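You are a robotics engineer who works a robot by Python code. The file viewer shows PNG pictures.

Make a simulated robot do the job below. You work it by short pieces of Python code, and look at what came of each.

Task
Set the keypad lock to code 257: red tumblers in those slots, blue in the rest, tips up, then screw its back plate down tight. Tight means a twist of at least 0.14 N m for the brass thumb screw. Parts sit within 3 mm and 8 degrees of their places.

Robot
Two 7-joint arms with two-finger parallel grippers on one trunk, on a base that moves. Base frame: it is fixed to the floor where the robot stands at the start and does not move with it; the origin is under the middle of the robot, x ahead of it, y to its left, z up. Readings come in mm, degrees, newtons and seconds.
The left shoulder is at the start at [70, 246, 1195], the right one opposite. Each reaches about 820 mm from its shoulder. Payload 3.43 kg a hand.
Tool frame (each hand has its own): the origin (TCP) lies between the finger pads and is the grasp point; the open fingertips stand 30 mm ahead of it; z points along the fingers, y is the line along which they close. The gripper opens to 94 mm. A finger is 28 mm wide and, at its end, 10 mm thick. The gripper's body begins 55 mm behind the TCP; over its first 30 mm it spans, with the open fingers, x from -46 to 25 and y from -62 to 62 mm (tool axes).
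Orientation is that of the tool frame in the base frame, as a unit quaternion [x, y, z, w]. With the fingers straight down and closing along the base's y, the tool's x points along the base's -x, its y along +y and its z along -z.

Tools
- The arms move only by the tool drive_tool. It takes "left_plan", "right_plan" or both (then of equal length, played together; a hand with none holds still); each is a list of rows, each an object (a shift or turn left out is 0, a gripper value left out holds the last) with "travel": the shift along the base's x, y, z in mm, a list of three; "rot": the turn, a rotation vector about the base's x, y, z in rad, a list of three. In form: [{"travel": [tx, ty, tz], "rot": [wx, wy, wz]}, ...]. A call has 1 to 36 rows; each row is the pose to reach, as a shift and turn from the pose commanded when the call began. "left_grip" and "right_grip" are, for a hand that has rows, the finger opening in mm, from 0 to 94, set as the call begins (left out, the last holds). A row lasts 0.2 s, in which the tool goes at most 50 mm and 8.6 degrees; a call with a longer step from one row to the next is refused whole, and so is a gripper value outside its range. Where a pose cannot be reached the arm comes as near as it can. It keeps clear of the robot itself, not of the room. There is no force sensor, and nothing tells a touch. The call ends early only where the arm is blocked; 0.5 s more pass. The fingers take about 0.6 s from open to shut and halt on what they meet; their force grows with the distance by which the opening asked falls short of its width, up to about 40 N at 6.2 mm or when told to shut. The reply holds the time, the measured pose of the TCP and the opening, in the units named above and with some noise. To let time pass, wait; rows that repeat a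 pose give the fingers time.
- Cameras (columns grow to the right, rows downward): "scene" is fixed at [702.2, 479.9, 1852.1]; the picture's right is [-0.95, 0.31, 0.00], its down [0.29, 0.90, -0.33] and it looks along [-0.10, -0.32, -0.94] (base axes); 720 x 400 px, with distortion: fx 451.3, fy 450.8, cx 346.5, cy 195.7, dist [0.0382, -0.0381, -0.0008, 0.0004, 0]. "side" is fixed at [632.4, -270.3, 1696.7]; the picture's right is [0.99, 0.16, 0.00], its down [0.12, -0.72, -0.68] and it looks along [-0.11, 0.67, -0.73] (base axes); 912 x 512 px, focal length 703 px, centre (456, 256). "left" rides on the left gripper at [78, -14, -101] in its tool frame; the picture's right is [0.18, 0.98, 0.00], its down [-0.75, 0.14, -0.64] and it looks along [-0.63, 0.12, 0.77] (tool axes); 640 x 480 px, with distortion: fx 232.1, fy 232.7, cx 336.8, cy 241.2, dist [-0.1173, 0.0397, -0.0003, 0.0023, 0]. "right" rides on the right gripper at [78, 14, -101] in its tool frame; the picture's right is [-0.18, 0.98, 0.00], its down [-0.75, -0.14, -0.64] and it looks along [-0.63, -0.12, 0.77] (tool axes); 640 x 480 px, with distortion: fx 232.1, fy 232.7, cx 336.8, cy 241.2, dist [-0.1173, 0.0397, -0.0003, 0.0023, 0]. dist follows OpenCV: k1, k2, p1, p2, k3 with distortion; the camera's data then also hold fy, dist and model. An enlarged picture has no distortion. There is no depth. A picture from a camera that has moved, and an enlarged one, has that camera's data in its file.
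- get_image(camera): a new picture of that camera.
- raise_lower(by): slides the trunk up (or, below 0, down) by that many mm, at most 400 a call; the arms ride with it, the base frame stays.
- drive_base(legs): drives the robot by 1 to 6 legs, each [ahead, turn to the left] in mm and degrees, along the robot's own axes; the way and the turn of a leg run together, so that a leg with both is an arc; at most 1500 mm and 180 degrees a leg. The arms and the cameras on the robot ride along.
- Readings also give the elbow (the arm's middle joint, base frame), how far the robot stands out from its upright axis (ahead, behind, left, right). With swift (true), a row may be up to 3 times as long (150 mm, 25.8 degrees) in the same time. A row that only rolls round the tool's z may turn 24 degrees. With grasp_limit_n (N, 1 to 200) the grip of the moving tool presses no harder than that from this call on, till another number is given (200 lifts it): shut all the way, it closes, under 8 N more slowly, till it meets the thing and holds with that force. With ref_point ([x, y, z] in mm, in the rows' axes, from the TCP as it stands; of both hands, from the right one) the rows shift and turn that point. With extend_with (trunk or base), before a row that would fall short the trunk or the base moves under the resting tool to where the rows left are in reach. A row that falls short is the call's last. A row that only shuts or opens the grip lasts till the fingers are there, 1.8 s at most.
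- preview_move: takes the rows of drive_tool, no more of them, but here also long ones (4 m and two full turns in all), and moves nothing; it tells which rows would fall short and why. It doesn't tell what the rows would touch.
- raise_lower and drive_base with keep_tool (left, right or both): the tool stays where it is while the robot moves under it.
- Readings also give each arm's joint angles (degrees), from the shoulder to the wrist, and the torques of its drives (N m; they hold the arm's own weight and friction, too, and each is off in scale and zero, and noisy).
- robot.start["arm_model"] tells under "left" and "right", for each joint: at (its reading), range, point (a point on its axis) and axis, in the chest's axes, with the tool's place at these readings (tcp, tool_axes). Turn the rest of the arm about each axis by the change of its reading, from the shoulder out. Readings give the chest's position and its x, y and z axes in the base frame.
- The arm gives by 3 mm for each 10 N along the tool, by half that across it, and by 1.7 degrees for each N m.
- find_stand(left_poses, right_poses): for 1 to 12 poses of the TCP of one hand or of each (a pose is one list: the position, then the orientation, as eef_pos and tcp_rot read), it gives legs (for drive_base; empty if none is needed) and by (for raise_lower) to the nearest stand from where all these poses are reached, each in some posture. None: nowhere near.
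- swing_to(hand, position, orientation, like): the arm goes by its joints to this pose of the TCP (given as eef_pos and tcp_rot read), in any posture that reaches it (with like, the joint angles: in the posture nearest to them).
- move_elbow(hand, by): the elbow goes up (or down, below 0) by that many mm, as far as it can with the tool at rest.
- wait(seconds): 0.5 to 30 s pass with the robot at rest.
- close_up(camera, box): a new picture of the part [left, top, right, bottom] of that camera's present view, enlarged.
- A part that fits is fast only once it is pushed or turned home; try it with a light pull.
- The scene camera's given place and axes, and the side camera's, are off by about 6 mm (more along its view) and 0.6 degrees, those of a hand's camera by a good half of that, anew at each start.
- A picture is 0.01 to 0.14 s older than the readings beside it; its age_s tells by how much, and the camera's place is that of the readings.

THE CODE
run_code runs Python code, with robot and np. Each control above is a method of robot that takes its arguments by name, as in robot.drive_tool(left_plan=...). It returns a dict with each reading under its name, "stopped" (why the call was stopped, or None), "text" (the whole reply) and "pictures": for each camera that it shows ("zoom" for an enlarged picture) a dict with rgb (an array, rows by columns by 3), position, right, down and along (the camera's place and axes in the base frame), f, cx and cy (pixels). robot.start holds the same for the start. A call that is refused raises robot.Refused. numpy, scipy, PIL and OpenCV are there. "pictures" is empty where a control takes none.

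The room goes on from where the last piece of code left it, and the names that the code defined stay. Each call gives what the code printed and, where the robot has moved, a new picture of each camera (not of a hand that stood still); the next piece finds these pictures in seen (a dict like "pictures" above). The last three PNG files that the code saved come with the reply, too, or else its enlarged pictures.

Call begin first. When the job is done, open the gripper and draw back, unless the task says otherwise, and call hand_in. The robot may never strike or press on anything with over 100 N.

Request:
begin()

```text
The code runs in /workdir/runs/start0.
clock: 0.0
left_eef_pos: [327.9, 318.0, 1153.7]
left_tcp_rot: [0.0, 1.0, 0.0, 0.0]
left_grip_width: 93.9
left_joint angles: [169.2, 86.2, 40.1, 132.7, -13.5, -138.8, 101.3]
left_joint torques: [5.76, -6.91, 4.64, -2.94, 0.05, 0.11, -0.12]
left_elbow: [101.5, 533.2, 1228.7]
right_eef_pos: [358.5, 13.7, 1175.8]
right_tcp_rot: [0.0, 1.0, 0.0, -0.002]
right_grip_width: 94.1
right_joint angles: [124.1, 20.3, 86.8, 106.3, 88.1, 108.9, -130.0]
right_joint torques: [12.11, 2.01, 9.49, -3.62, 0.08, -0.03, 0.05]
right_elbow: [305.0, -318.3, 1351.9]
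trunk travel left (down, up): [-775.0, 65.0]
robot x, y, heading: [0.4, 1.8, 0.0]
stands out: [419.0, 272.0, 603.0, 374.0]
chest position: [-0.4, 1.7, 1194.4]
chest axes: [[1.0, 0.0, -0.0001], [0.0, 1.0, -0.0001], [0.0001, 0.0001, 1.0]]
at 0 s; pictures: scene, right, left, side
```

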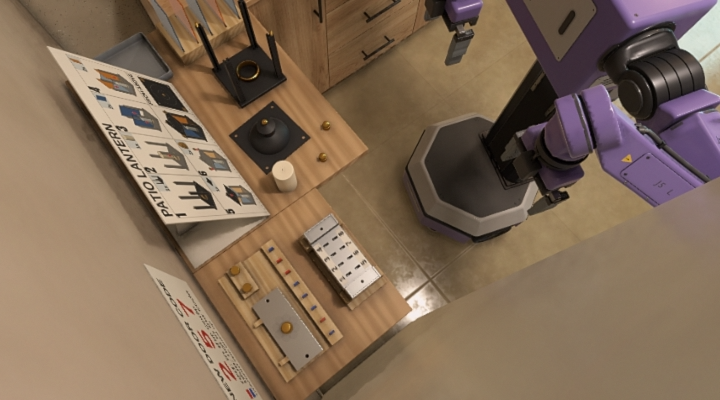

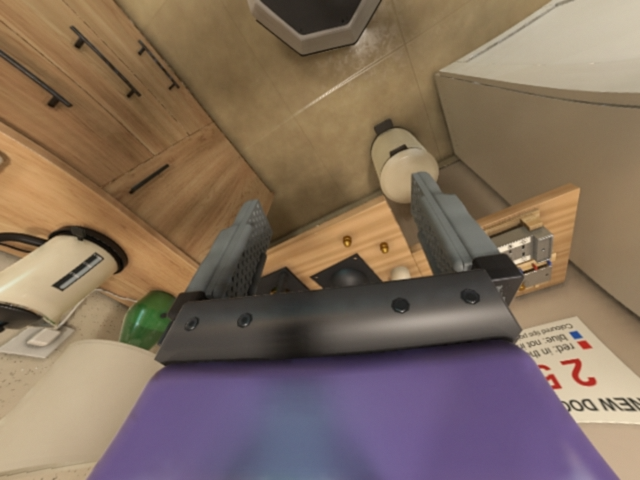

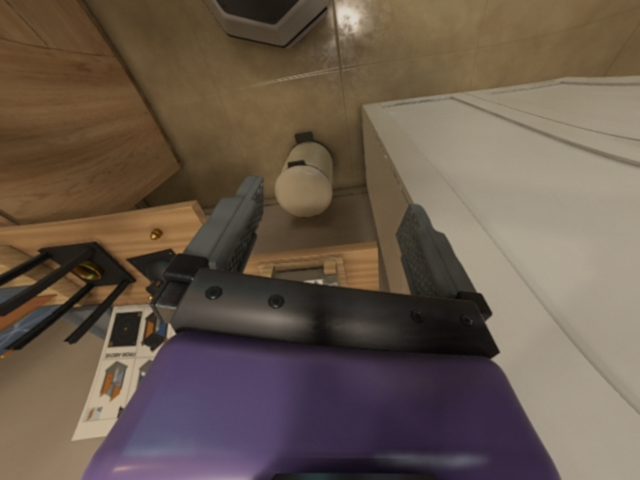

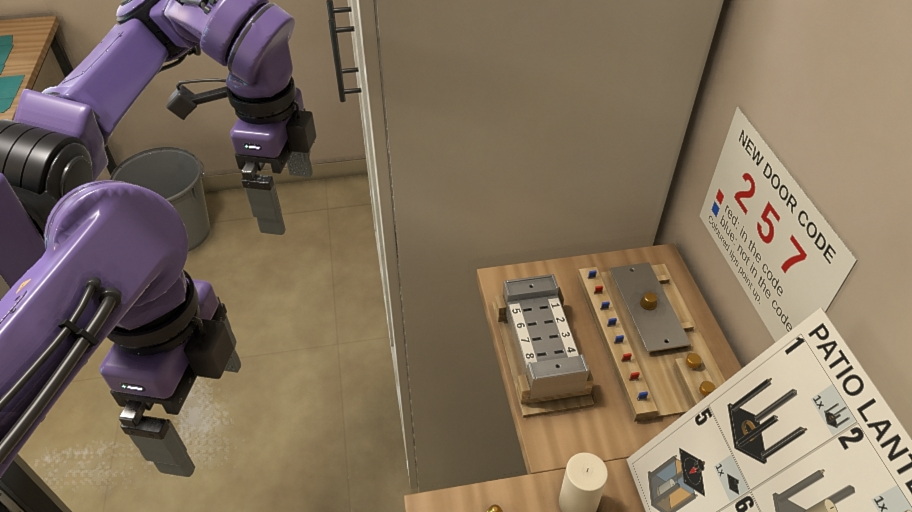

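```python
from PIL import Image
import cv2, json
print(robot.start.keys())
print(robot.start['arm_model'])
for k,v in robot.start['pictures'].items():
    print(k,{a:b for a,b in v.items() if a!='rgb'})
r=robot.close_up(camera='side',box=[470,240,750,440])
print(r['text'])
Image.fromarray(r['pictures']['zoom']['rgb']).save('a.png')
r=robot.close_up(camera='scene',box=[200,190,420,390])
Image.fromarray(r['pictures']['zoom']['rgb']).save('b.png')
r=robot.close_up(camera='side',box=[680,100,880,340])
Image.fromarray(r['pictures']['zoom']['rgb']).save('c.png')
```

```text
dict_keys(['stopped', 'text', 'clock', 'left_eef_pos', 'left_tcp_rot', 'left_grip_width', 'left_joint angles', 'left_joint torques', 'left_elbow', 'right_eef_pos', 'right_tcp_rot', 'right_grip_width', 'right_joint angles', 'right_joint torques', 'right_elbow', 'trunk travel left (down, up)', 'robot x, y, heading', 'stands out', 'chest position', 'chest axes', 'pictures', 'arm_model'])
{'left': {'at': [169.18, 86.2, 40.09, 132.7, -13.46, -138.76, 101.32], 'range': [[-66.0, 170.0], [-23.0, 147.0], [-147.0, 147.0], [2.0, 144.0], [-164.0, 164.0], [-164.0, 164.0], [-172.0, 172.0]], 'point': [[69.9, 176.9, 0.1], [69.9, 246.1, 0.1], [71.0, 332.8, 5.8], [99.3, 533.7, 33.5], [184.8, 478.8, 78.3], [328.7, 317.8, 149.8], [328.7, 317.8, 94.8]], 'axis': [[0.0, -1.0, -0.0001], [-0.9822, 0.0, 0.1877], [-0.0124, -0.9978, -0.0652], [0.4893, 0.0508, -0.8706], [-0.6325, 0.708, -0.3141], [-0.8494, 0.1694, 0.4998], [-0.0004, 0.0004, 1.0]], 'slides': [False, False, False, False, False, False, False], 'tcp': [328.8, 317.7, -40.2], 'tool_axes': [[-1.0, -0.0008, -0.0004], [-0.0008, 1.0, -0.0004], [0.0004, -0.0004, -1.0]]}, 'right': {'at': [124.1, 20.25, 86.78, 106.29, 88.15, 108.94, -129.99], 'range': [[-66.0, 170.0], [-23.0, 147.0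], [-147.0, 147.0], [2.0, 144.0], [-164.0, 164.0], [-164.0, 164.0], [-172.0, 172.0]], 'point': [[69.9, -177.2, 0.0], [69.9, -246.5, 0.0], [137.3, -276.5, 45.7], [304.2, -318.9, 156.7], [338.3, -214.4, 172.3], [358.0, 12.2, 170.9], [358.0, 12.2, 115.9]], 'axis': [[0.0, -1.0, -0.0001], [0.5607, 0.0001, -0.828], [0.7768, -0.3463, 0.526], [-0.5437, 0.0525, 0.8376], [0.0869, 0.9962, -0.006], [-0.6638, 0.557, -0.4992], [-0.0007, 0.0009, -1.0]], 'slides': [False, False, False, False, False, False, False], 'tcp': [357.9, 12.4, -19.1], 'tool_axes': [[-1.0, 0.0, 0.0007], [0.0, 1.0, 0.0009], [-0.0007, 0.0009, -1.0]]}}
scene {'position': array([ 702.2,  479.9, 1852.1]), 'right': array([-0.9509,  0.3096,  0.    ]), 'down': array([ 0.2918,  0.8961, -0.3346]), 'along': array([-0.1036, -0.3182, -0.9424]), 'f': 451.3, 'cx': 346.5, 'cy': 195.7, 'fy': 450.8, 'dist': array([ 0.0382, -0.0381, -0.0008,  0.0004,  0.    ]), 'model': 'radial', 'age_s': 0.083}
right {'position': array([ 281.2,   27.1, 1277.4]), 'right': array([ 1.836e-01,  9.830e-01, -9.000e-04]), 'down': array([ 0.7551, -0.1405,  0.6403]), 'along': array([ 0.6293, -0.1182, -0.7681]), 'f': 232.1, 'cx': 336.8, 'cy': 241.2, 'fy': 232.7, 'dist': array([-0.1173,  0.0397, -0.0003,  0.0023,  0.    ]), 'model': 'radial', 'age_s': 0.049}
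left {'position': array([ 252.4,  305.4, 1255.5]), 'right': array([-1.853e-01,  9.827e-01, -4.000e-04]), 'down': array([0.753 , 0.1423, 0.6424]), 'along': array([ 0.6314,  0.1188, -0.7664]), 'f': 232.1, 'cx': 336.8, 'cy': 241.2, 'fy': 232.7, 'dist': array([-0.1173,  0.0397, -0.0003,  0.0023,  0.    ]), 'model': 'radial', 'age_s': 0.038}
side {'position': array([ 632.4, -270.3, 1696.7]), 'right': array([0.9863, 0.1649, 0.    ]), 'down': array([ 0.1202, -0.7192, -0.6843]), 'along': array([-0.1128,  0.6749, -0.7292]), 'f': 703.4, 'cx': 456.0, 'cy': 256.0, 'age_s': 0.064}
2.56 times; it has an f, cx and cy of its own
at 0 s; pictures: a.png, b.png, c.png
```

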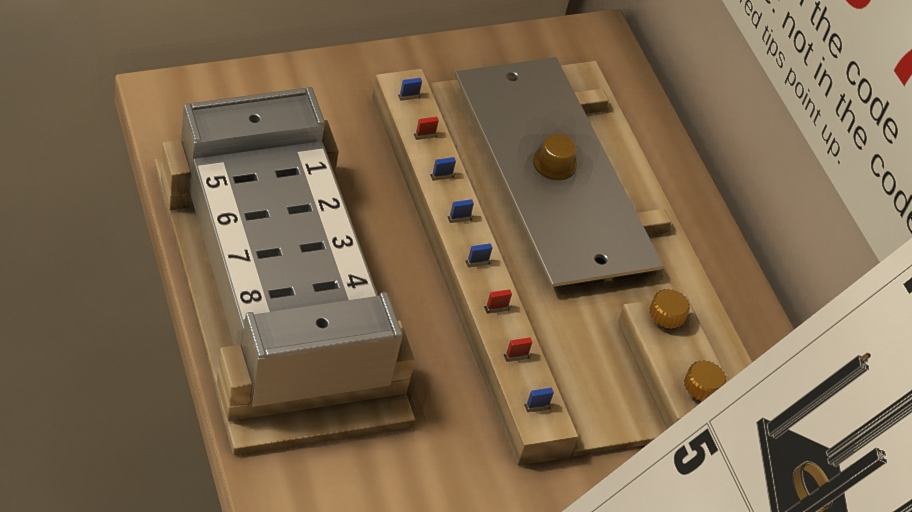

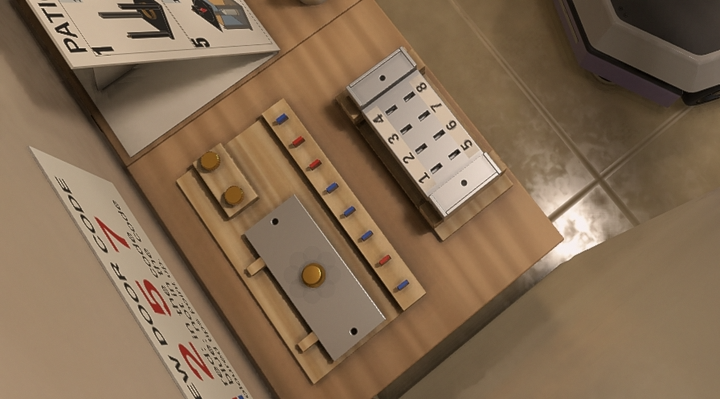

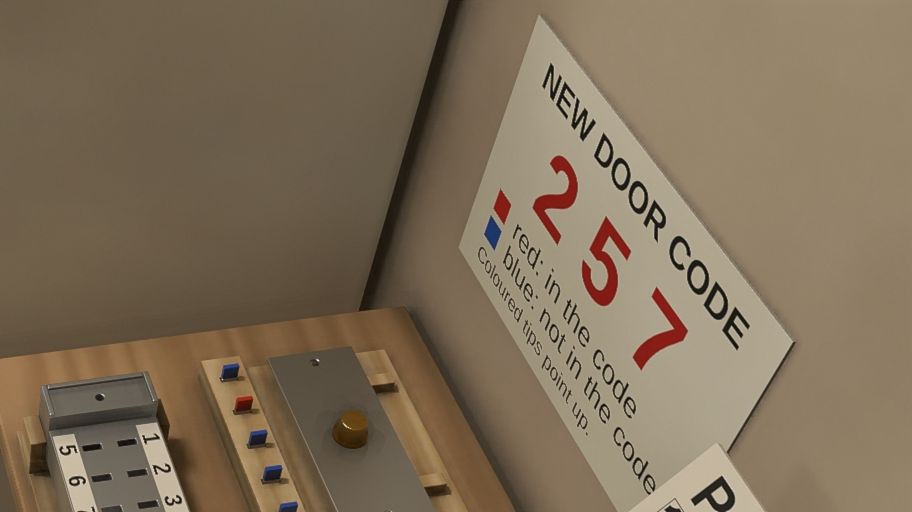

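```python
from scipy.spatial.transform import Rotation as Rot
np.set_printoptions(precision=2,suppress=True,linewidth=150)
def ray(p,u,v):
    fx=p['f'];fy=p.get('fy',fx)
    if 'dist' in p and p['dist'] is not None:
        K=np.array([[fx,0,p['cx']],[0,fy,p['cy']],[0,0,1.]])
        xy=cv2.undistortPointsIter(np.array([[[u,v]]],float),K,np.array(p['dist'],float),None,None,(3,100,1e-9))[0,0]
    else: xy=[(u-p['cx'])/fx,(v-p['cy'])/fy]
    d=xy[0]*np.array(p['right'])+xy[1]*np.array(p['down'])+np.array(p['along'])
    return np.array(p['position'],float),d/np.linalg.norm(d)
def onz(p,u,v,z):
    o,d=ray(p,u,v); return o+d*(z-o[2])/d[2]
def tri(*obs):
    A=np.zeros((3,3));b=np.zeros(3);rs=[]
    for p,u,v in obs:
        o,d=ray(p,u,v);M=np.eye(3)-np.outer(d,d);A+=M;b+=M@o;rs.append((o,M))
    X=np.linalg.solve(A,b)
    return X,[round(float(np.linalg.norm(M@(X-o))),2) for o,M in rs]
def proj(p,X):
    X=np.atleast_2d(np.array(X,float))-np.array(p['position'])
    c=np.stack([X@p['right'],X@p['down'],X@p['along']],1)
    fx=p['f'];fy=p.get('fy',fx)
    K=np.array([[fx,0,p['cx']],[0,fy,p['cy']],[0,0,1.]])
    D=np.array(p['dist'],float) if p.get('dist') is not None else np.zeros(5)
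    return cv2.projectPoints(c,np.zeros(3),np.zeros(3),K,D)[0][:,0]
def zoom(cam,box,name=None):
    r=robot.close_up(camera=cam,box=[int(b) for b in box]);p=r['pictures']['zoom']
    if name: Image.fromarray(p['rgb']).save(name)
    return p
s1=zoom('side',[490,265,640,425],'a.png')
s2=zoom('scene',[280,205,400,315],'b.png')
s3=zoom('scene',[210,230,350,390],'c.png')
for s in (s1,s2,s3): print({a:b for a,b in s.items() if a!='rgb'},s['rgb'].shape)
```

```text
{'position': array([ 632.4, -270.3, 1696.7]), 'right': array([0.99, 0.16, 0.  ]), 'down': array([ 0.12, -0.72, -0.68]), 'along': array([-0.11,  0.67, -0.73]), 'f': 2250.7, 'cx': 107.2, 'cy': -28.8, 'age_s': 0.064} (512, 912, 3)
{'position': array([ 702.2,  479.9, 1852.1]), 'right': array([-0.95,  0.31,  0.  ]), 'down': array([ 0.29,  0.9 , -0.33]), 'along': array([-0.1 , -0.32, -0.94]), 'f': 1636.0, 'cx': 383.6, 'cy': -33.8, 'age_s': 0.083} (399, 720, 3)
{'position': array([ 702.2,  479.9, 1852.1]), 'right': array([-0.95,  0.31,  0.  ]), 'down': array([ 0.29,  0.9 , -0.33]), 'along': array([-0.1 , -0.32, -0.94]), 'f': 1128.8, 'cx': 525.7, 'cy': -85.8, 'age_s': 0.083} (399, 720, 3)
at 0 s; pictures: a.png, b.png, c.png
```

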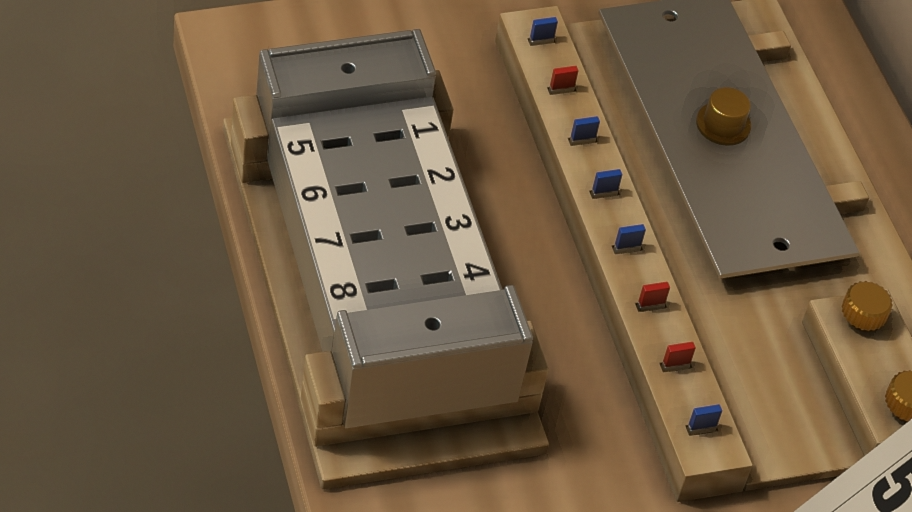

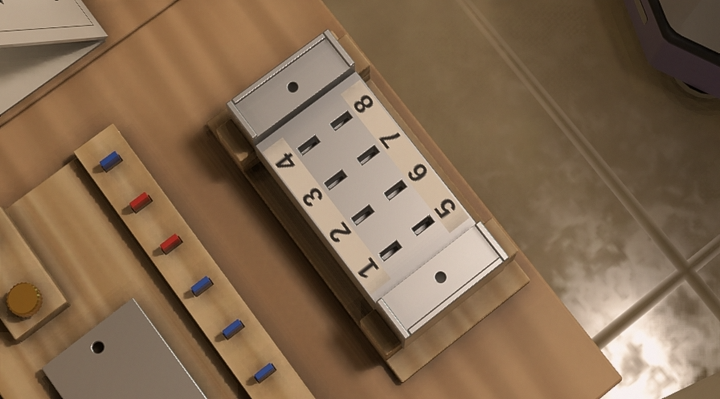

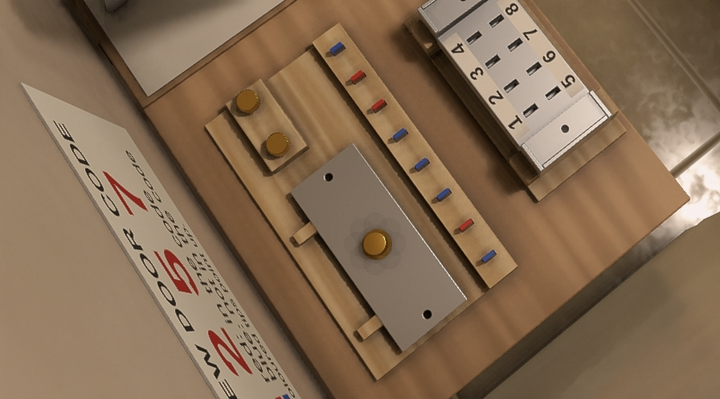

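```python
P={}
for n,a,b in [('holeA',(348,68),(441,277)),('holeB',(432,323),(293,87)),('s1',(388,135),(390,250)),('s2',(404,181),(362,214)),('s3',(420,229),(335,179)),('s4',(437,277),(309,144)),
 ('s5',(336,142),(423,225)),('s6',(351,188),(395,189)),('s7',(366,236),(368,154)),('s8',(381,285),(341,120))]:
    X,e=tri((s1,*a),(s2,*b));P[n]=X;print(n,X,e)
for n,a,b in [('t0',(544,21),(489,258)),('t1',(564,70),(466,226)),('t2',(585,121),(444,195)),('t3',(607,174),(422,165)),('t4',(630,229),(400,135)),('t5',(654,287),(379,106)),('t6',(680,347),(358,77)),('t7',(706,410),(337,49)),
 ('knob',(729,102),(375,244)),('phA',(670,15),(427,314)),('phB',(781,244),(328,177)),('scr1',(868,300),(277,145)),('tablecorner',(175,14),(689,203))]:
    X,e=tri((s1,*a),(s3,*b));P[n]=X;print(n,X,e)
```

```text
holeA [630.7  360.2  973.69] [0.31, 0.31]
holeB [674.83 235.79 974.82] [0.71, 0.71]
s1 [651.03 336.22 961.94] [0.72, 0.72]
s2 [659.49 312.78 962.21] [0.73, 0.73]
s3 [667.72 289.59 961.91] [0.71, 0.71]
s4 [675.79 266.47 962.75] [0.49, 0.49]
s5 [629.77 328.82 962.02] [0.58, 0.58]
s6 [638.16 305.27 962.6 ] [0.58, 0.58]
s7 [646.31 281.98 962.62] [0.54, 0.54]
s8 [654.48 258.94 962.73] [0.77, 0.77]
t0 [715.65 431.66 940.49] [0.68, 0.68]
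t1 [725.43 403.33 940.95] [0.8, 0.8]
t2 [735.1  375.42 941.  ] [0.69, 0.69]
t3 [745.01 347.75 940.85] [0.74, 0.74]
t4 [754.96 319.7  941.33] [0.89, 0.89]
t5 [764.81 292.01 940.97] [0.82, 0.82]
t6 [774.82 264.02 941.48] [0.69, 0.69]
t7 [784.88 236.27 941.37] [0.95, 0.95]
knob [796.4  394.61 943.31] [0.69, 0.69]
phA [773.77 455.69 928.94] [0.57, 0.57]
phB [819.63 331.86 929.09] [0.97, 0.97]
scr1 [849.77 297.56 944.06] [1.16, 1.16]
tablecorner [547.61 439.33 905.81] [1.31, 1.31]
at 0 s; pictures: none, as the robot has not moved
```

```python
S=robot.start['pictures']
for k in ['scene','side','left','right']:
    im=Image.fromarray(S[k]['rgb']); im=im.resize((im.width*2,im.height*2),Image.LANCZOS); im.save(k+'2.png')
import os
Image.open('scene2.png').save('a.png');Image.open('side2.png').save('b.png');Image.open('left2.png').save('c.png')
th=np.radians(19.5);U=np.array([np.cos(th),np.sin(th),0]);V=np.array([-np.sin(th),np.cos(th),0]);Z=np.array([0,0,1.])
def uv(X): X=np.array(X,float);return np.stack([X@U,X@V,X@Z],-1)
def xyz(u,v,z): return u*U+v*V+z*Z
for k in P: print(k,uv(P[k]))
```

```text
holeA [714.76 129.01 973.69]
holeB [714.83  -3.   974.82]
s1 [725.92  99.62 961.94]
s2 [726.08  74.7  962.21]
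s3 [726.09  50.09 961.91]
s4 [725.98  25.61 962.75]
s5 [703.41  99.74 962.02]
s6 [703.46  74.74 962.6 ]
s7 [703.36  50.06 962.62]
s8 [703.38  25.61 962.73]
t0 [818.69 168.01 940.49]
t1 [818.46 138.04 940.95]
t2 [818.26 108.51 941.  ]
t3 [818.36  79.11 940.85]
t4 [818.37  49.35 941.33]
t5 [818.42  19.96 940.97]
t6 [818.51  -9.76 941.48]
t7 [818.73 -39.28 941.37]
knob [882.44 106.13 943.31]
phA [881.5  171.27 928.94]
phB [883.39  39.23 929.09]
scr1 [900.35  -3.17 944.06]
tablecorner [662.85 231.33 905.81]
at 0 s; pictures: a.png, b.png, c.png
```

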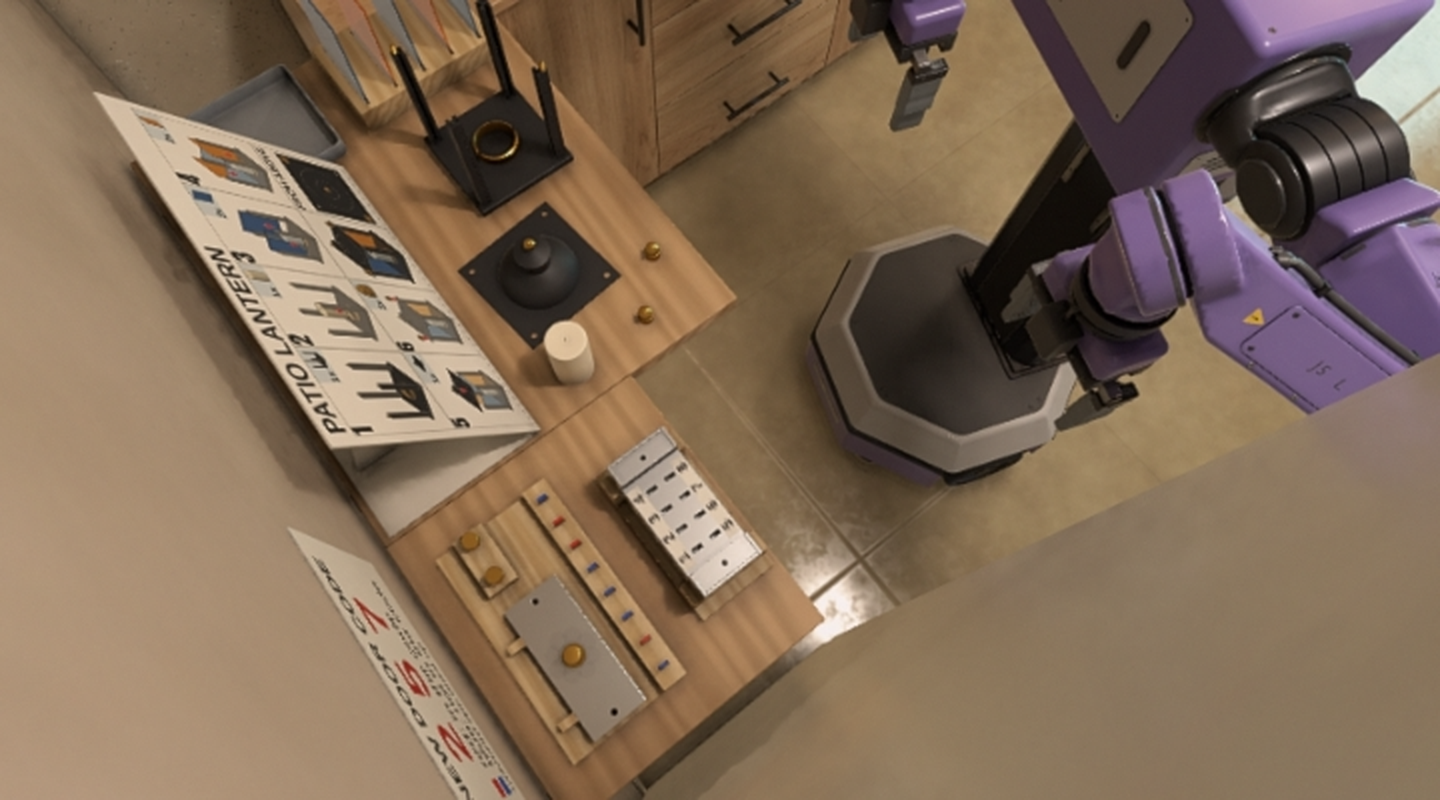

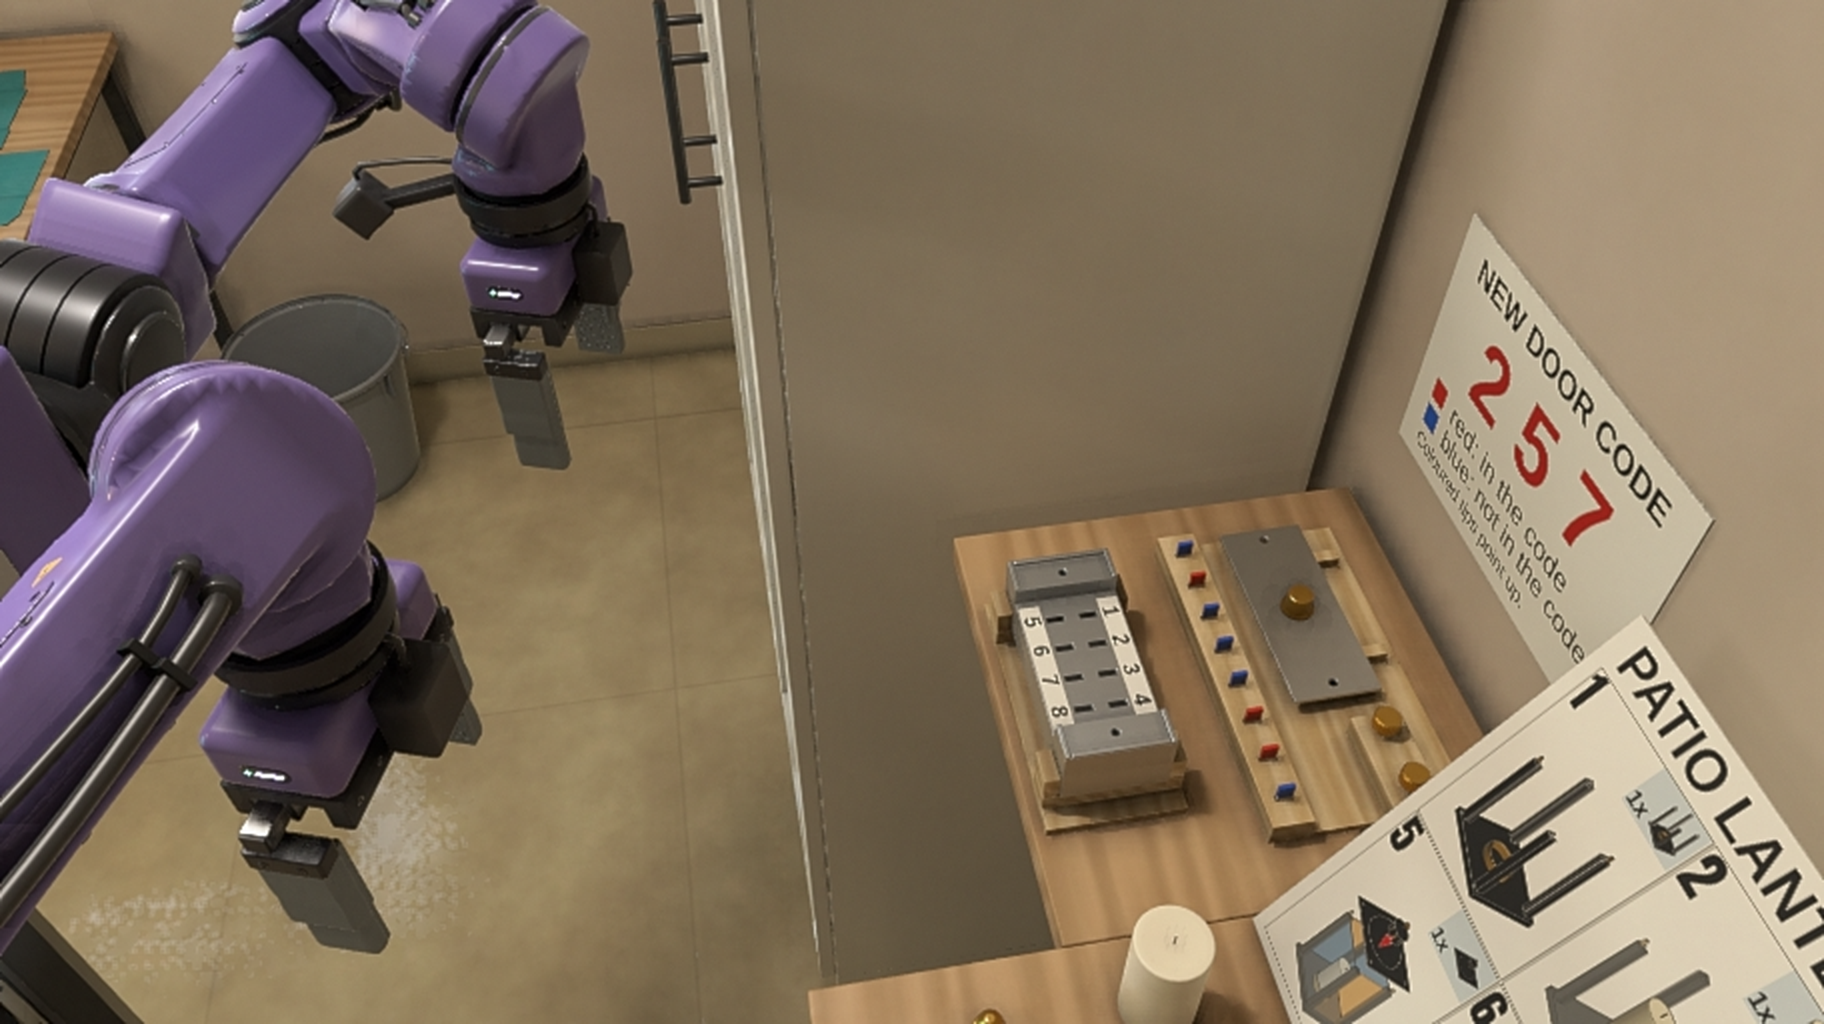

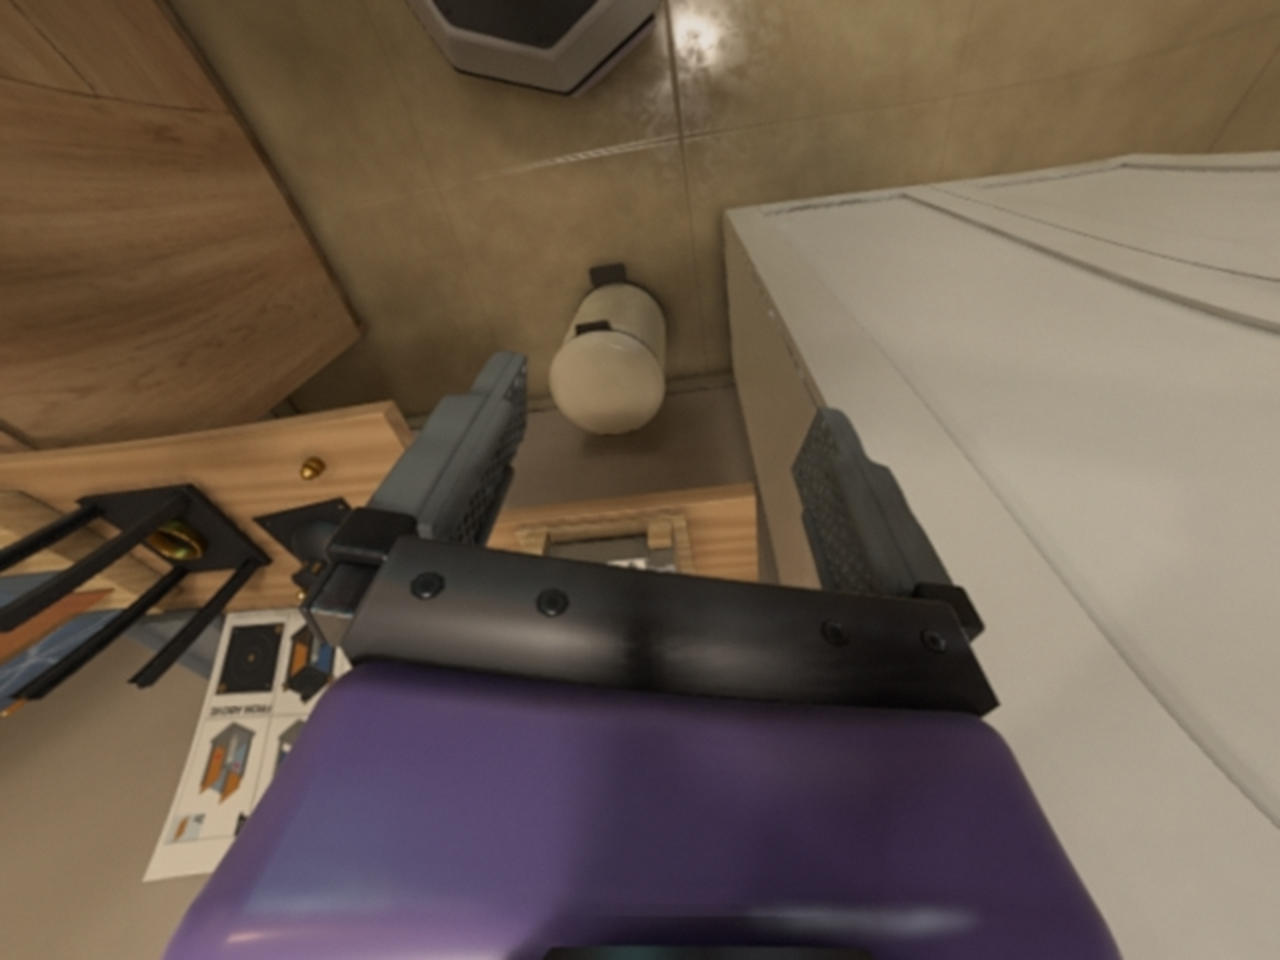

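```python
sc,sd,lf,rt=S['scene'],S['side'],S['left'],S['right']
def T(n,*o):
    X,e=tri(*o);print(n,uv(X),e);return X
print('cupboard floor corner',uv(onz(lf,363,105,0)),uv(onz(lf,640,76,0)),uv(onz(lf,366,186,0)), uv(onz(rt,435,72,0)))
print('cupboard corner side', uv(onz(sd,410,487,0)))
T('lantern table corner',(sc,368,149),(sd,404.5,495.5))
T('table back left',(sc,194,273),(sc,194,273.1),(sd,0,0)) if 0 else None
print('table back L',uv(onz(sd,677,244,905)),'back R',uv(onz(sc,194,273,905)))
T('board top corner',(sc,166,224),(sd,822,308))
T('board bottom corner',(sc,270,215),(sd,627,459))
T('candle top',(sc,283.5,171),(sd,587,471))
T('sign corner',(sc,144,263.5),(sd,857,260))
T('screw2',(sc,235,270.5),(sd,707,387))
print('cabinet floor',uv(onz(lf,180,167,0)),uv(onz(lf,113,55,0)),uv(onz(lf,84,0,0)),uv(onz(sc,330,89,0)),uv(onz(sc,415,33,0)))
print('bin',uv(onz(lf,304,135,0)))
# cupboard side plane: back edge in side pic
for px in [(655,245),(725,0),(410,487),(376,0)]:
    o,d=ray(sd,*px)
    for vv in (240,260,280):
        t=(vv-o@V)/(d@V);print(px,uv(o+t*d))
print(uv(sd['position']),uv(sc['position']))
```

```text
cupboard floor corner [548.04 298.69   0.  ] [ 623.58 1550.68    0.  ] [985.69 277.8    0.  ] [538.48 303.     0.  ]
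cupboard corner side [528.89 333.41   0.  ]
lantern table corner [ 509.76 -106.27  913.01] [0.94, 0.94]
table back L [980.93 230.87 905.  ] back R [ 974.81 -106.76  905.  ]
board top corner [ 926.27 -108.05 1170.37] [0.5, 0.5]
board bottom corner [ 777.2  -109.94  918.44] [1.14, 1.14]
candle top [ 705.24 -147.53  988.41] [0.39, 0.39]
sign corner [ 980.41  -67.7  1185.14] [0.22, 0.22]
screw2 [899.58 -46.65 944.62] [1.49, 1.49]
cabinet floor [ 680.43 -781.05    0.  ] [ 161.21 -782.05    0.  ] [  25.97 -746.23    0.  ] [ 156.09 -777.4     0.  ] [-370.49 -776.5     0.  ]
bin [642.84 -17.3    0.  ]
(655, 245) [949.42 240.   899.12]
(655, 245) [961.98 260.   876.52]
(655, 245) [974.55 280.   853.92]
(725, 0) [ 946.07  240.   1306.54]
(725, 0) [ 958.54  260.   1295.49]
(725, 0) [ 971.01  280.   1284.43]
(410, 487) [526.2  240.   198.28]
(410, 487) [526.77 260.   155.83]
(410, 487) [527.35 280.   113.37]
(376, 0) [ 545.14  240.   1341.77]
(376, 0) [ 546.26  260.   1331.72]
(376, 0) [ 547.37  280.   1321.66]
[ 505.9 -465.9 1696.7] [ 822.12  217.97 1852.1 ]
at 0 s; pictures: none, as the robot has not moved
```

```python
from scipy.optimize import least_squares
AM=robot.start['arm_model']
def fk(hand,q):
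    m=AM[hand];R=np.eye(3);t=np.zeros(3);pts=[]
    for i in range(7):
        p=np.array(m['point'][i]);a=np.array(m['axis'][i]);a=a/np.linalg.norm(a)
        pts.append(R@p+t)
        Ri=Rot.from_rotvec(a*np.radians(q[i]-m['at'][i])).as_matrix()
        t=t+R@(p-Ri@p);R=R@Ri
    return R@np.array(m['tcp'])+t, R@np.array(m['tool_axes']).T, np.array(pts)
def Rdown(yaw):  # yaw (deg) relative to bench u; camera toward -u at 0
    return Rot.from_euler('z',19.5+yaw,degrees=True).as_matrix()@np.diag([-1.,1,-1])
def ik(hand,chest,head,pos,R,q0,elbow=None,w=0.01):
    Rc=Rot.from_euler('z',head,degrees=True).as_matrix()
    p=Rc.T@(pos-chest);Rl=Rc.T@R
    rg=np.array(AM[hand]['range'])
    def f(q):
        a,b,pts=fk(hand,q)
        e=list(a-p)+list(Rot.from_matrix(b@Rl.T).as_rotvec()*300)
        if elbow is not None: e+=list(w*(Rc@pts[3]+chest-elbow))
        else: e+=list(0.003*(q-q0))
        return e
    s=least_squares(f,np.clip(q0,rg[:,0]+3,rg[:,1]-3),bounds=(rg[:,0]+2,rg[:,1]-2))
    a,b,pts=fk(hand,s.x)
    return s.x,np.linalg.norm(s.fun[:6]),pts@Rc.T+chest
rng=np.random.default_rng(0)
rg=np.array(AM['left']['range'])
import time
t0=time.time()
for head,c in [(0,xyz(252,-249,1240)),(-15.5,xyz(202,-201,1240))]:
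  print('head',head)
  for tgt in [(715,50,1000),(819,168,965)]:
    sols=[]
    for k in range(12):
        q,e,pts=ik('left',c,head,xyz(*tgt),Rdown(0),rng.uniform(rg[:,0],rg[:,1]),elbow=xyz(500,100,1450))
        if e<1 and not any(np.abs(q-s).max()<10 for s in sols): sols.append(q);print(tgt,q.round(),uv(pts[3]).round())
print(time.time()-t0)
```

```text
head 0
(715, 50, 1000) [160.  21. -31. 128. 157.  29. 170.] [ 547.   34. 1480.]
(715, 50, 1000) [ -36.   60. -142.  128.   23.  130.  170.] [ 435.  224. 1124.]
(715, 50, 1000) [  8. 124. 145. 128. -57. -61.  55.] [ 486.  195. 1388.]
(715, 50, 1000) [   9.  124.  145.  128.   90.   61. -158.] [ 486.  195. 1388.]
(715, 50, 1000) [168.  33. -30. 128. -34. -36.  29.] [ 527.   96. 1464.]
(715, 50, 1000) [144. 120.  38. 128.  23. 130. 170.] [ 436.  224. 1124.]
(819, 168, 965) [ 13. 100. 145.  92. -58. -80.  39.] [ 512.  226. 1278.]
(819, 168, 965) [150.  46. -27.  92. -17. -47.   6.] [ 585.  126. 1392.]
(819, 168, 965) [ 81.  95.  85.  92.  64.  90. 170.] [ 500.  233. 1237.]
(819, 168, 965) [ -64.   83. -127.   92.  -65.  -95.   45.] [ 496.  234. 1220.]
(819, 168, 965) [ 130.   21.  -41.   92. -162.   48.  121.] [ 645.    5. 1391.]
head -15.5
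(715, 50, 1000) [168.  27. -47. 128. -12. -30.   8.] [ 545.   42. 1479.]
(715, 50, 1000) [   2.  143.  131.  128.  121.   39. -166.] [ 521.  111. 1457.]
(715, 50, 1000) [ 153.   14.  -49.  128. -162.   31.  135.] [ 569.  -46. 1477.]
(715, 50, 1000) [  2. 143. 131. 128. -39. -39.  34.] [ 521.  111. 1457.]
(715, 50, 1000) [ -64.   54. -116.  128.  -65. -118.   79.] [ 438.  239. 1163.]
(819, 168, 965) [167.  52. -49.  93. -17. -47.   6.] [ 585.  126. 1392.]
(819, 168, 965) [ 89. 111.  77.  93.  63.  91. 170.] [ 500.  234. 1235.]
(819, 168, 965) [ 135.   33.  -53.   93. -162.   47.  121.] [ 645.    5. 1392.]
(819, 168, 965) [ -64.   65. -119.   93.   47.  104.  163.] [ 491.  232. 1185.]
(819, 168, 965) [-13. 128. 131.  93. -17. -47.   6.] [ 585.  126. 1392.]
2.993239641189575
at 0 s; pictures: none, as the robot has not moved
```

```python
last=robot.start
def st(r,h='left'):
    return np.array(r[h+'_eef_pos']),Rot.from_quat(r[h+'_tcp_rot']).as_matrix()
def show(r,h='left'):
    p,R=st(r,h);e=Rot.from_matrix(R@Rdown(0).T).as_rotvec(degrees=True)
    print(h,'t',r['clock'],'uvz',uv(p),'rot',uv(e),'grip',r[h+'_grip_width'],'q',r[h+'_joint angles'],'elb',uv(r[h+'_elbow']).round(),'stop',r['stopped'])
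def rows(d,w=(0,0,0),step=25,astep=6,hold=0):
    d=np.array(d,float);w=np.array(w,float)
    n=int(max(1,np.ceil(np.linalg.norm(d)/step),np.ceil(np.degrees(np.linalg.norm(w))/astep)))
    rr=[{'travel':list(map(float,d*(i+1)/n)),'rot':list(map(float,w*(i+1)/n))} for i in range(n)]
    return rr+[rr[-1]]*hold
rr=rows([-130,-190,20])
print(robot.preview_move(right_plan=rr)['text'])
r=robot.drive_tool(right_plan=rr);print(r['text'])
r=robot.move_elbow(hand='left',by=220);print(r['text'])
```

```text
every row is in reach
clock: 2.6
left_eef_pos: [328.0, 318.1, 1153.6]
left_tcp_rot: [-0.001, 1.0, -0.001, 0.0]
left_grip_width: 93.9
left_joint angles: [169.2, 86.2, 40.1, 132.7, -13.5, -138.8, 101.3]
left_joint torques: [5.69, -7.29, 4.67, -2.84, 0.01, 0.1, -0.12]
left_elbow: [101.5, 533.2, 1228.7]
right_eef_pos: [229.1, -177.7, 1197.2]
right_tcp_rot: [0.0, 1.0, 0.001, -0.001]
right_grip_width: 94.1
right_joint angles: [136.4, 65.6, 93.9, 142.8, 95.0, 125.4, -141.3]
right_joint torques: [5.95, -2.34, 4.89, -4.67, 0.02, 0.0, -0.04]
right_elbow: [171.1, -498.1, 1304.4]
right joints allow a turn about the tool's z of: [310.0, -30.0]
trunk travel left (down, up): [-775.0, 65.0]
robot x, y, heading: [0.4, 1.8, 0.0]
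stands out: [384.0, 272.0, 603.0, 560.0]
chest position: [-0.4, 1.6, 1194.4]
chest axes: [[1.0, 0.0, -0.0001], [0.0, 1.0, -0.0001], [0.0001, 0.0001, 1.0]]
clock: 3.1
left_eef_pos: [327.9, 317.9, 1153.6]
left_tcp_rot: [0.0, 1.0, 0.0, 0.0]
left_grip_width: 93.9
left_joint angles: [169.2, 86.2, 40.1, 132.7, -13.5, -138.8, 101.3]
left_joint torques: [5.75, -7.14, 4.56, -2.86, 0.04, 0.1, -0.13]
left_elbow: [101.5, 533.2, 1228.7]
left hand out of reach, approached as far as the arm can: row 1
right_eef_pos: [229.2, -177.9, 1197.3]
right_tcp_rot: [0.0, 1.0, 0.0, -0.001]
right_grip_width: 94.1
right_joint angles: [136.5, 65.4, 93.8, 142.7, 94.9, 125.6, -141.3]
right_joint torques: [5.75, -2.72, 5.25, -4.82, 0.1, -0.05, 0.06]
right_elbow: [169.5, -496.2, 1305.1]
trunk travel left (down, up): [-775.0, 65.0]
robot x, y, heading: [0.4, 1.8, 0.0]
stands out: [384.0, 272.0, 603.0, 560.0]
chest position: [-0.5, 1.4, 1194.4]
chest axes: [[1.0, 0.0, 0.0], [0.0, 1.0, 0.0001], [0.0, -0.0001, 1.0]]
at 3 s; pictures: scene, right, side
```

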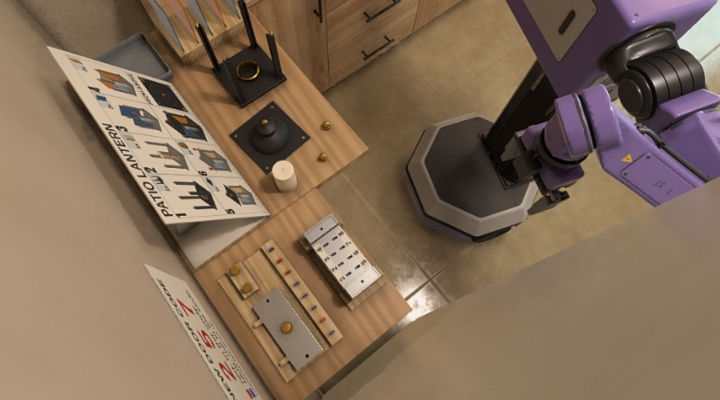

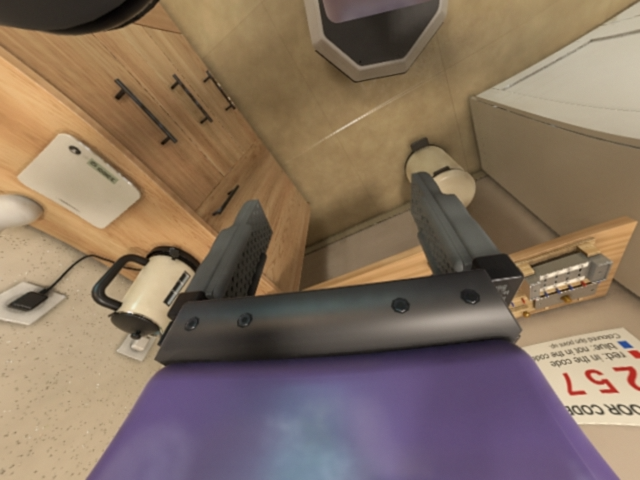

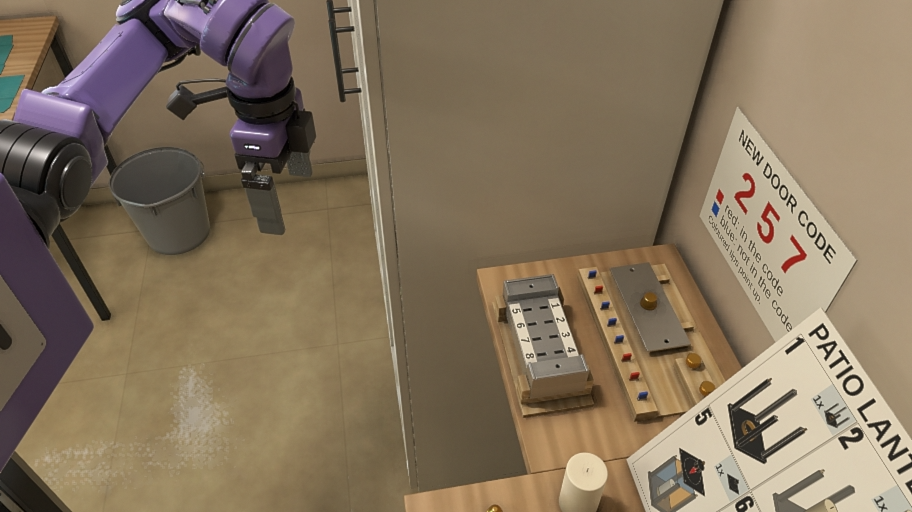

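```python
rr=rows([50,-140,-150])
print(robot.preview_move(left_plan=rr)['text'])
r=robot.drive_tool(left_plan=rr);show(r)
r=robot.raise_lower(by=50);show(r)
r=robot.move_elbow(hand='left',by=250);print(r['text'])
```

```text
every row is in reach
left t 5.5 uvz [ 415.58   41.77 1005.3 ] rot [  0.    0.  -19.5] grip 93.9 q [129.7, 51.6, 49.3, 130.9, -52.8, -82.3, 91.8] elb [ 375.  353. 1306.] stop None
left t 6.6 uvz [ 415.44   41.08 1054.7 ] rot [  0.     0.   -19.39] grip 93.9 q [129.5, 51.8, 49.5, 130.9, -52.9, -82.3, 91.8] elb [ 374.  358. 1355.] stop None
clock: 8.6
left_eef_pos: [377.9, 177.3, 1054.9]
left_tcp_rot: [-0.001, 1.0, 0.0, 0.0]
left_grip_width: 93.9
left_joint angles: [161.7, 3.3, 14.3, 130.9, -4.1, -38.0, 34.2]
left_joint torques: [8.21, 1.25, -0.23, -5.06, -0.02, 0.07, -0.15]
left_elbow: [189.4, 255.0, 1508.2]
left hand out of reach, approached as far as the arm can: row 1
right_eef_pos: [229.4, -178.0, 1246.9]
right_tcp_rot: [0.0, 1.0, 0.0, -0.002]
right_grip_width: 94.1
right_joint angles: [135.8, 65.4, 94.3, 142.7, 94.6, 125.7, -141.3]
right_joint torques: [5.51, -1.5, 5.52, -4.61, 0.14, -0.06, 0.08]
right_elbow: [172.5, -497.4, 1354.1]
trunk travel left (down, up): [-825.0, 15.0]
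robot x, y, heading: [0.4, 1.8, 0.0]
stands out: [437.0, 272.0, 315.0, 560.0]
chest position: [1.5, 0.1, 1244.7]
chest axes: [[1.0, 0.0001, -0.0002], [-0.0001, 1.0, -0.0001], [0.0002, 0.0001, 1.0]]
at 9 s; pictures: scene, right, left, side
```

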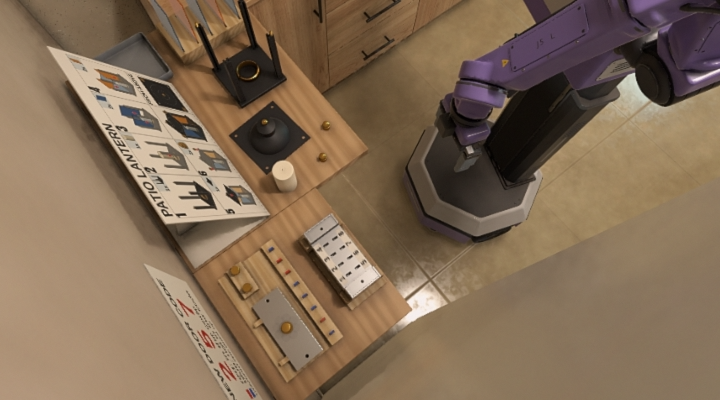

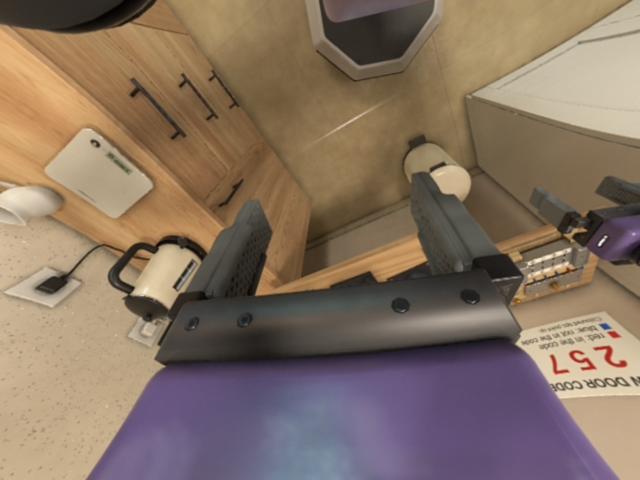

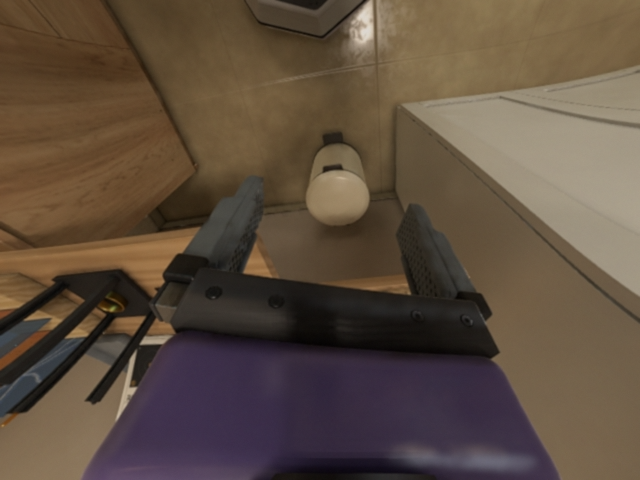

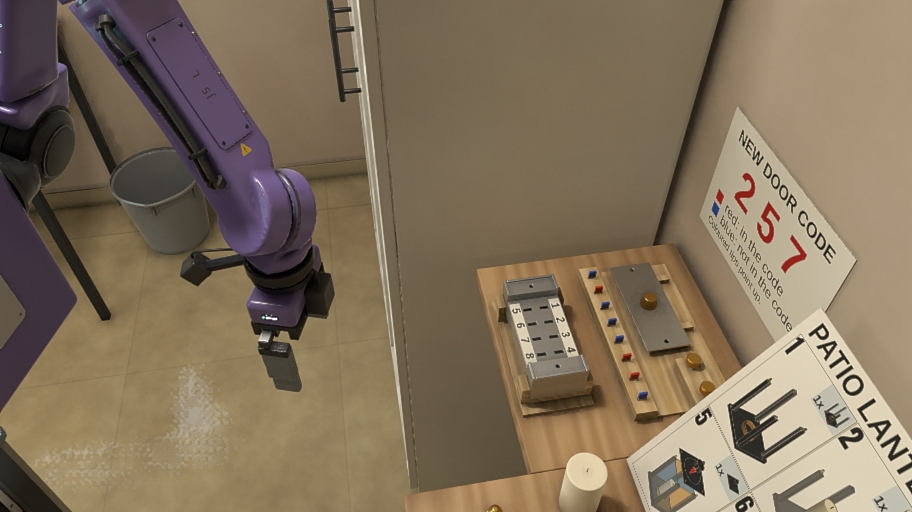

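```python
rr=rows([-20,150,45],[0,0,np.radians(19.5)])
print(robot.preview_move(left_plan=rr)['text'])
r=robot.drive_tool(left_plan=rr);show(r)
r=robot.drive_base(legs=[[0,-50],[180,25]]);print(r['text'])
```

```text
every row is in reach
left t 11.0 uvz [ 447.76  187.17 1101.  ] rot [-0.34  0.06 -0.16] grip 93.9 q [170.8, 90.0, 18.3, 133.6, -43.4, -118.6, 103.4] elb [ 272.  472. 1250.] stop None
clock: 15.8
left_eef_pos: [607.1, 44.7, 1100.3]
left_tcp_rot: [0.039, 0.999, -0.001, 0.001]
left_grip_width: 93.9
left_joint angles: [170.6, 89.6, 18.4, 133.6, -43.5, -118.4, 103.4]
left_joint torques: [6.12, -7.42, 5.31, -1.38, 0.07, 0.11, -0.16]
left_elbow: [453.8, 344.9, 1249.3]
right_eef_pos: [286.3, -363.0, 1248.2]
right_tcp_rot: [0.206, 0.979, 0.0, 0.0]
right_grip_width: 94.1
right_joint angles: [135.9, 65.4, 94.4, 142.6, 94.6, 125.9, -141.4]
right_joint torques: [5.96, -1.69, 5.13, -4.85, 0.08, 0.0, 0.04]
right_elbow: [102.2, -632.0, 1352.1]
trunk travel left (down, up): [-824.0, 16.0]
robot x, y, heading: [147.5, -105.7, -23.7]
stands out: [412.0, 272.0, 603.0, 560.0]
chest position: [146.8, -107.7, 1244.5]
chest axes: [[0.9151, -0.4033, -0.0006], [0.4033, 0.9151, -0.0001], [0.0005, -0.0002, 1.0]]
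at 16 s; pictures: scene, right, left, side
```

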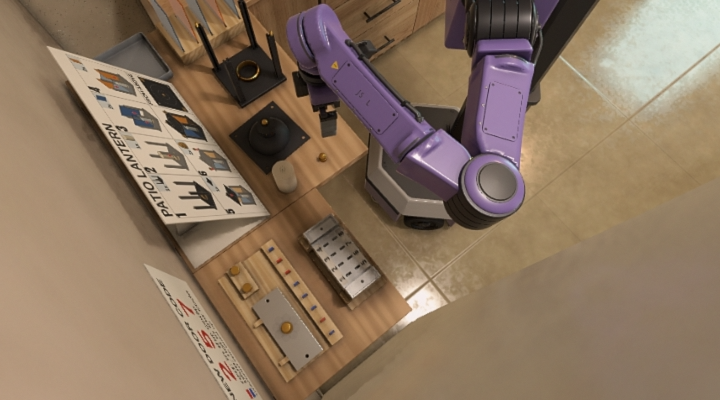

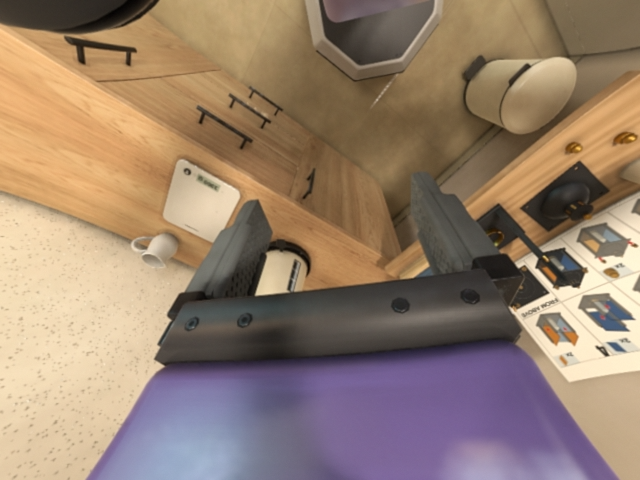

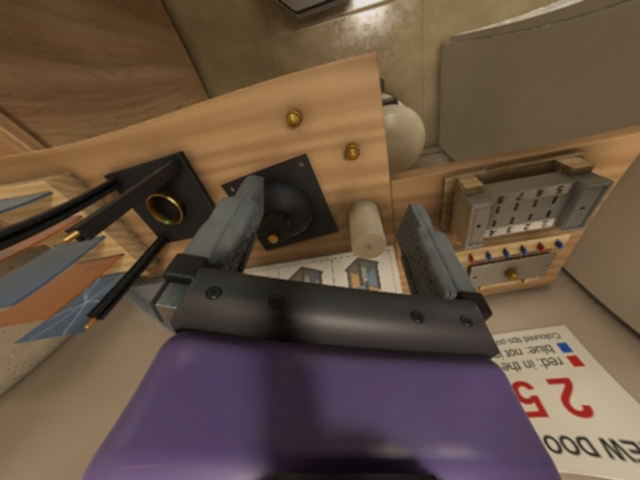

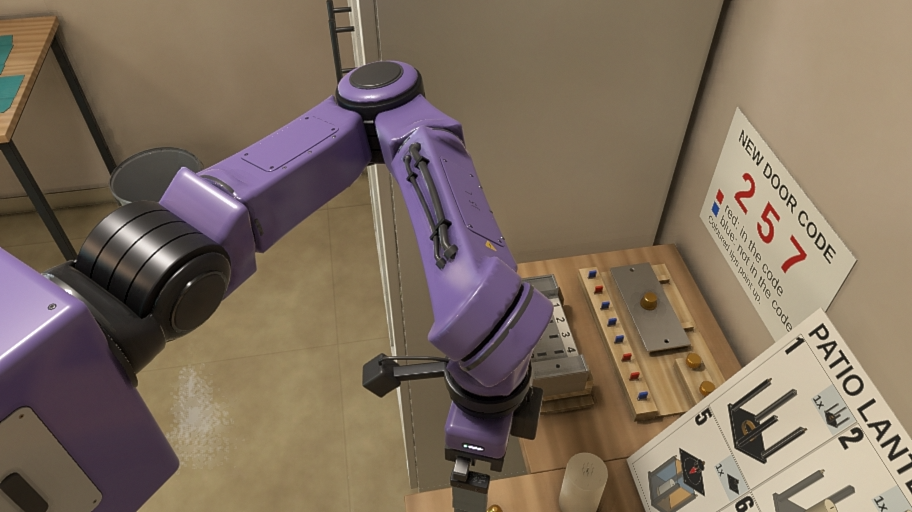

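```python
r=robot.drive_base(legs=[[60,0]]);show(r);print(r['robot x, y, heading'])
def rel(r,pos,R,h='left'):
    p,Rc=st(r,h);return np.array(pos)-p,Rot.from_matrix(R@Rc.T).as_rotvec()
d,w=rel(r,xyz(700,0,1090),Rdown(0))
print(robot.preview_move(left_plan=rows(d,w))['text'])
r=robot.drive_tool(left_plan=rows(d,w));show(r)
r=robot.move_elbow(hand='left',by=150);show(r)
```

```text
left t 17.7 uvz [ 631.98 -199.72 1101.1 ] rot [ -0.13  -0.09 -23.97] grip 93.9 q [170.6, 89.6, 18.4, 133.6, -43.5, -118.4, 103.4] elb [ 589.  134. 1250.] stop None
[205.7, -130.8, -23.7]
every row is in reach
left t 20.1 uvz [ 697.51   -1.2  1088.4 ] rot [0.04 0.23 0.06] grip 93.9 q [123.8, 124.5, 74.4, 126.0, -40.2, -144.7, 103.4] elb [ 456.  199. 1158.] stop None
left t 22.1 uvz [ 697.38   -1.26 1088.6 ] rot [0.13 0.09 0.06] grip 93.9 q [67.4, 125.8, 110.2, 126.1, -47.5, -100.8, 76.3] elb [ 442.  213. 1311.] stop None
at 22 s; pictures: scene, right, left, side
```

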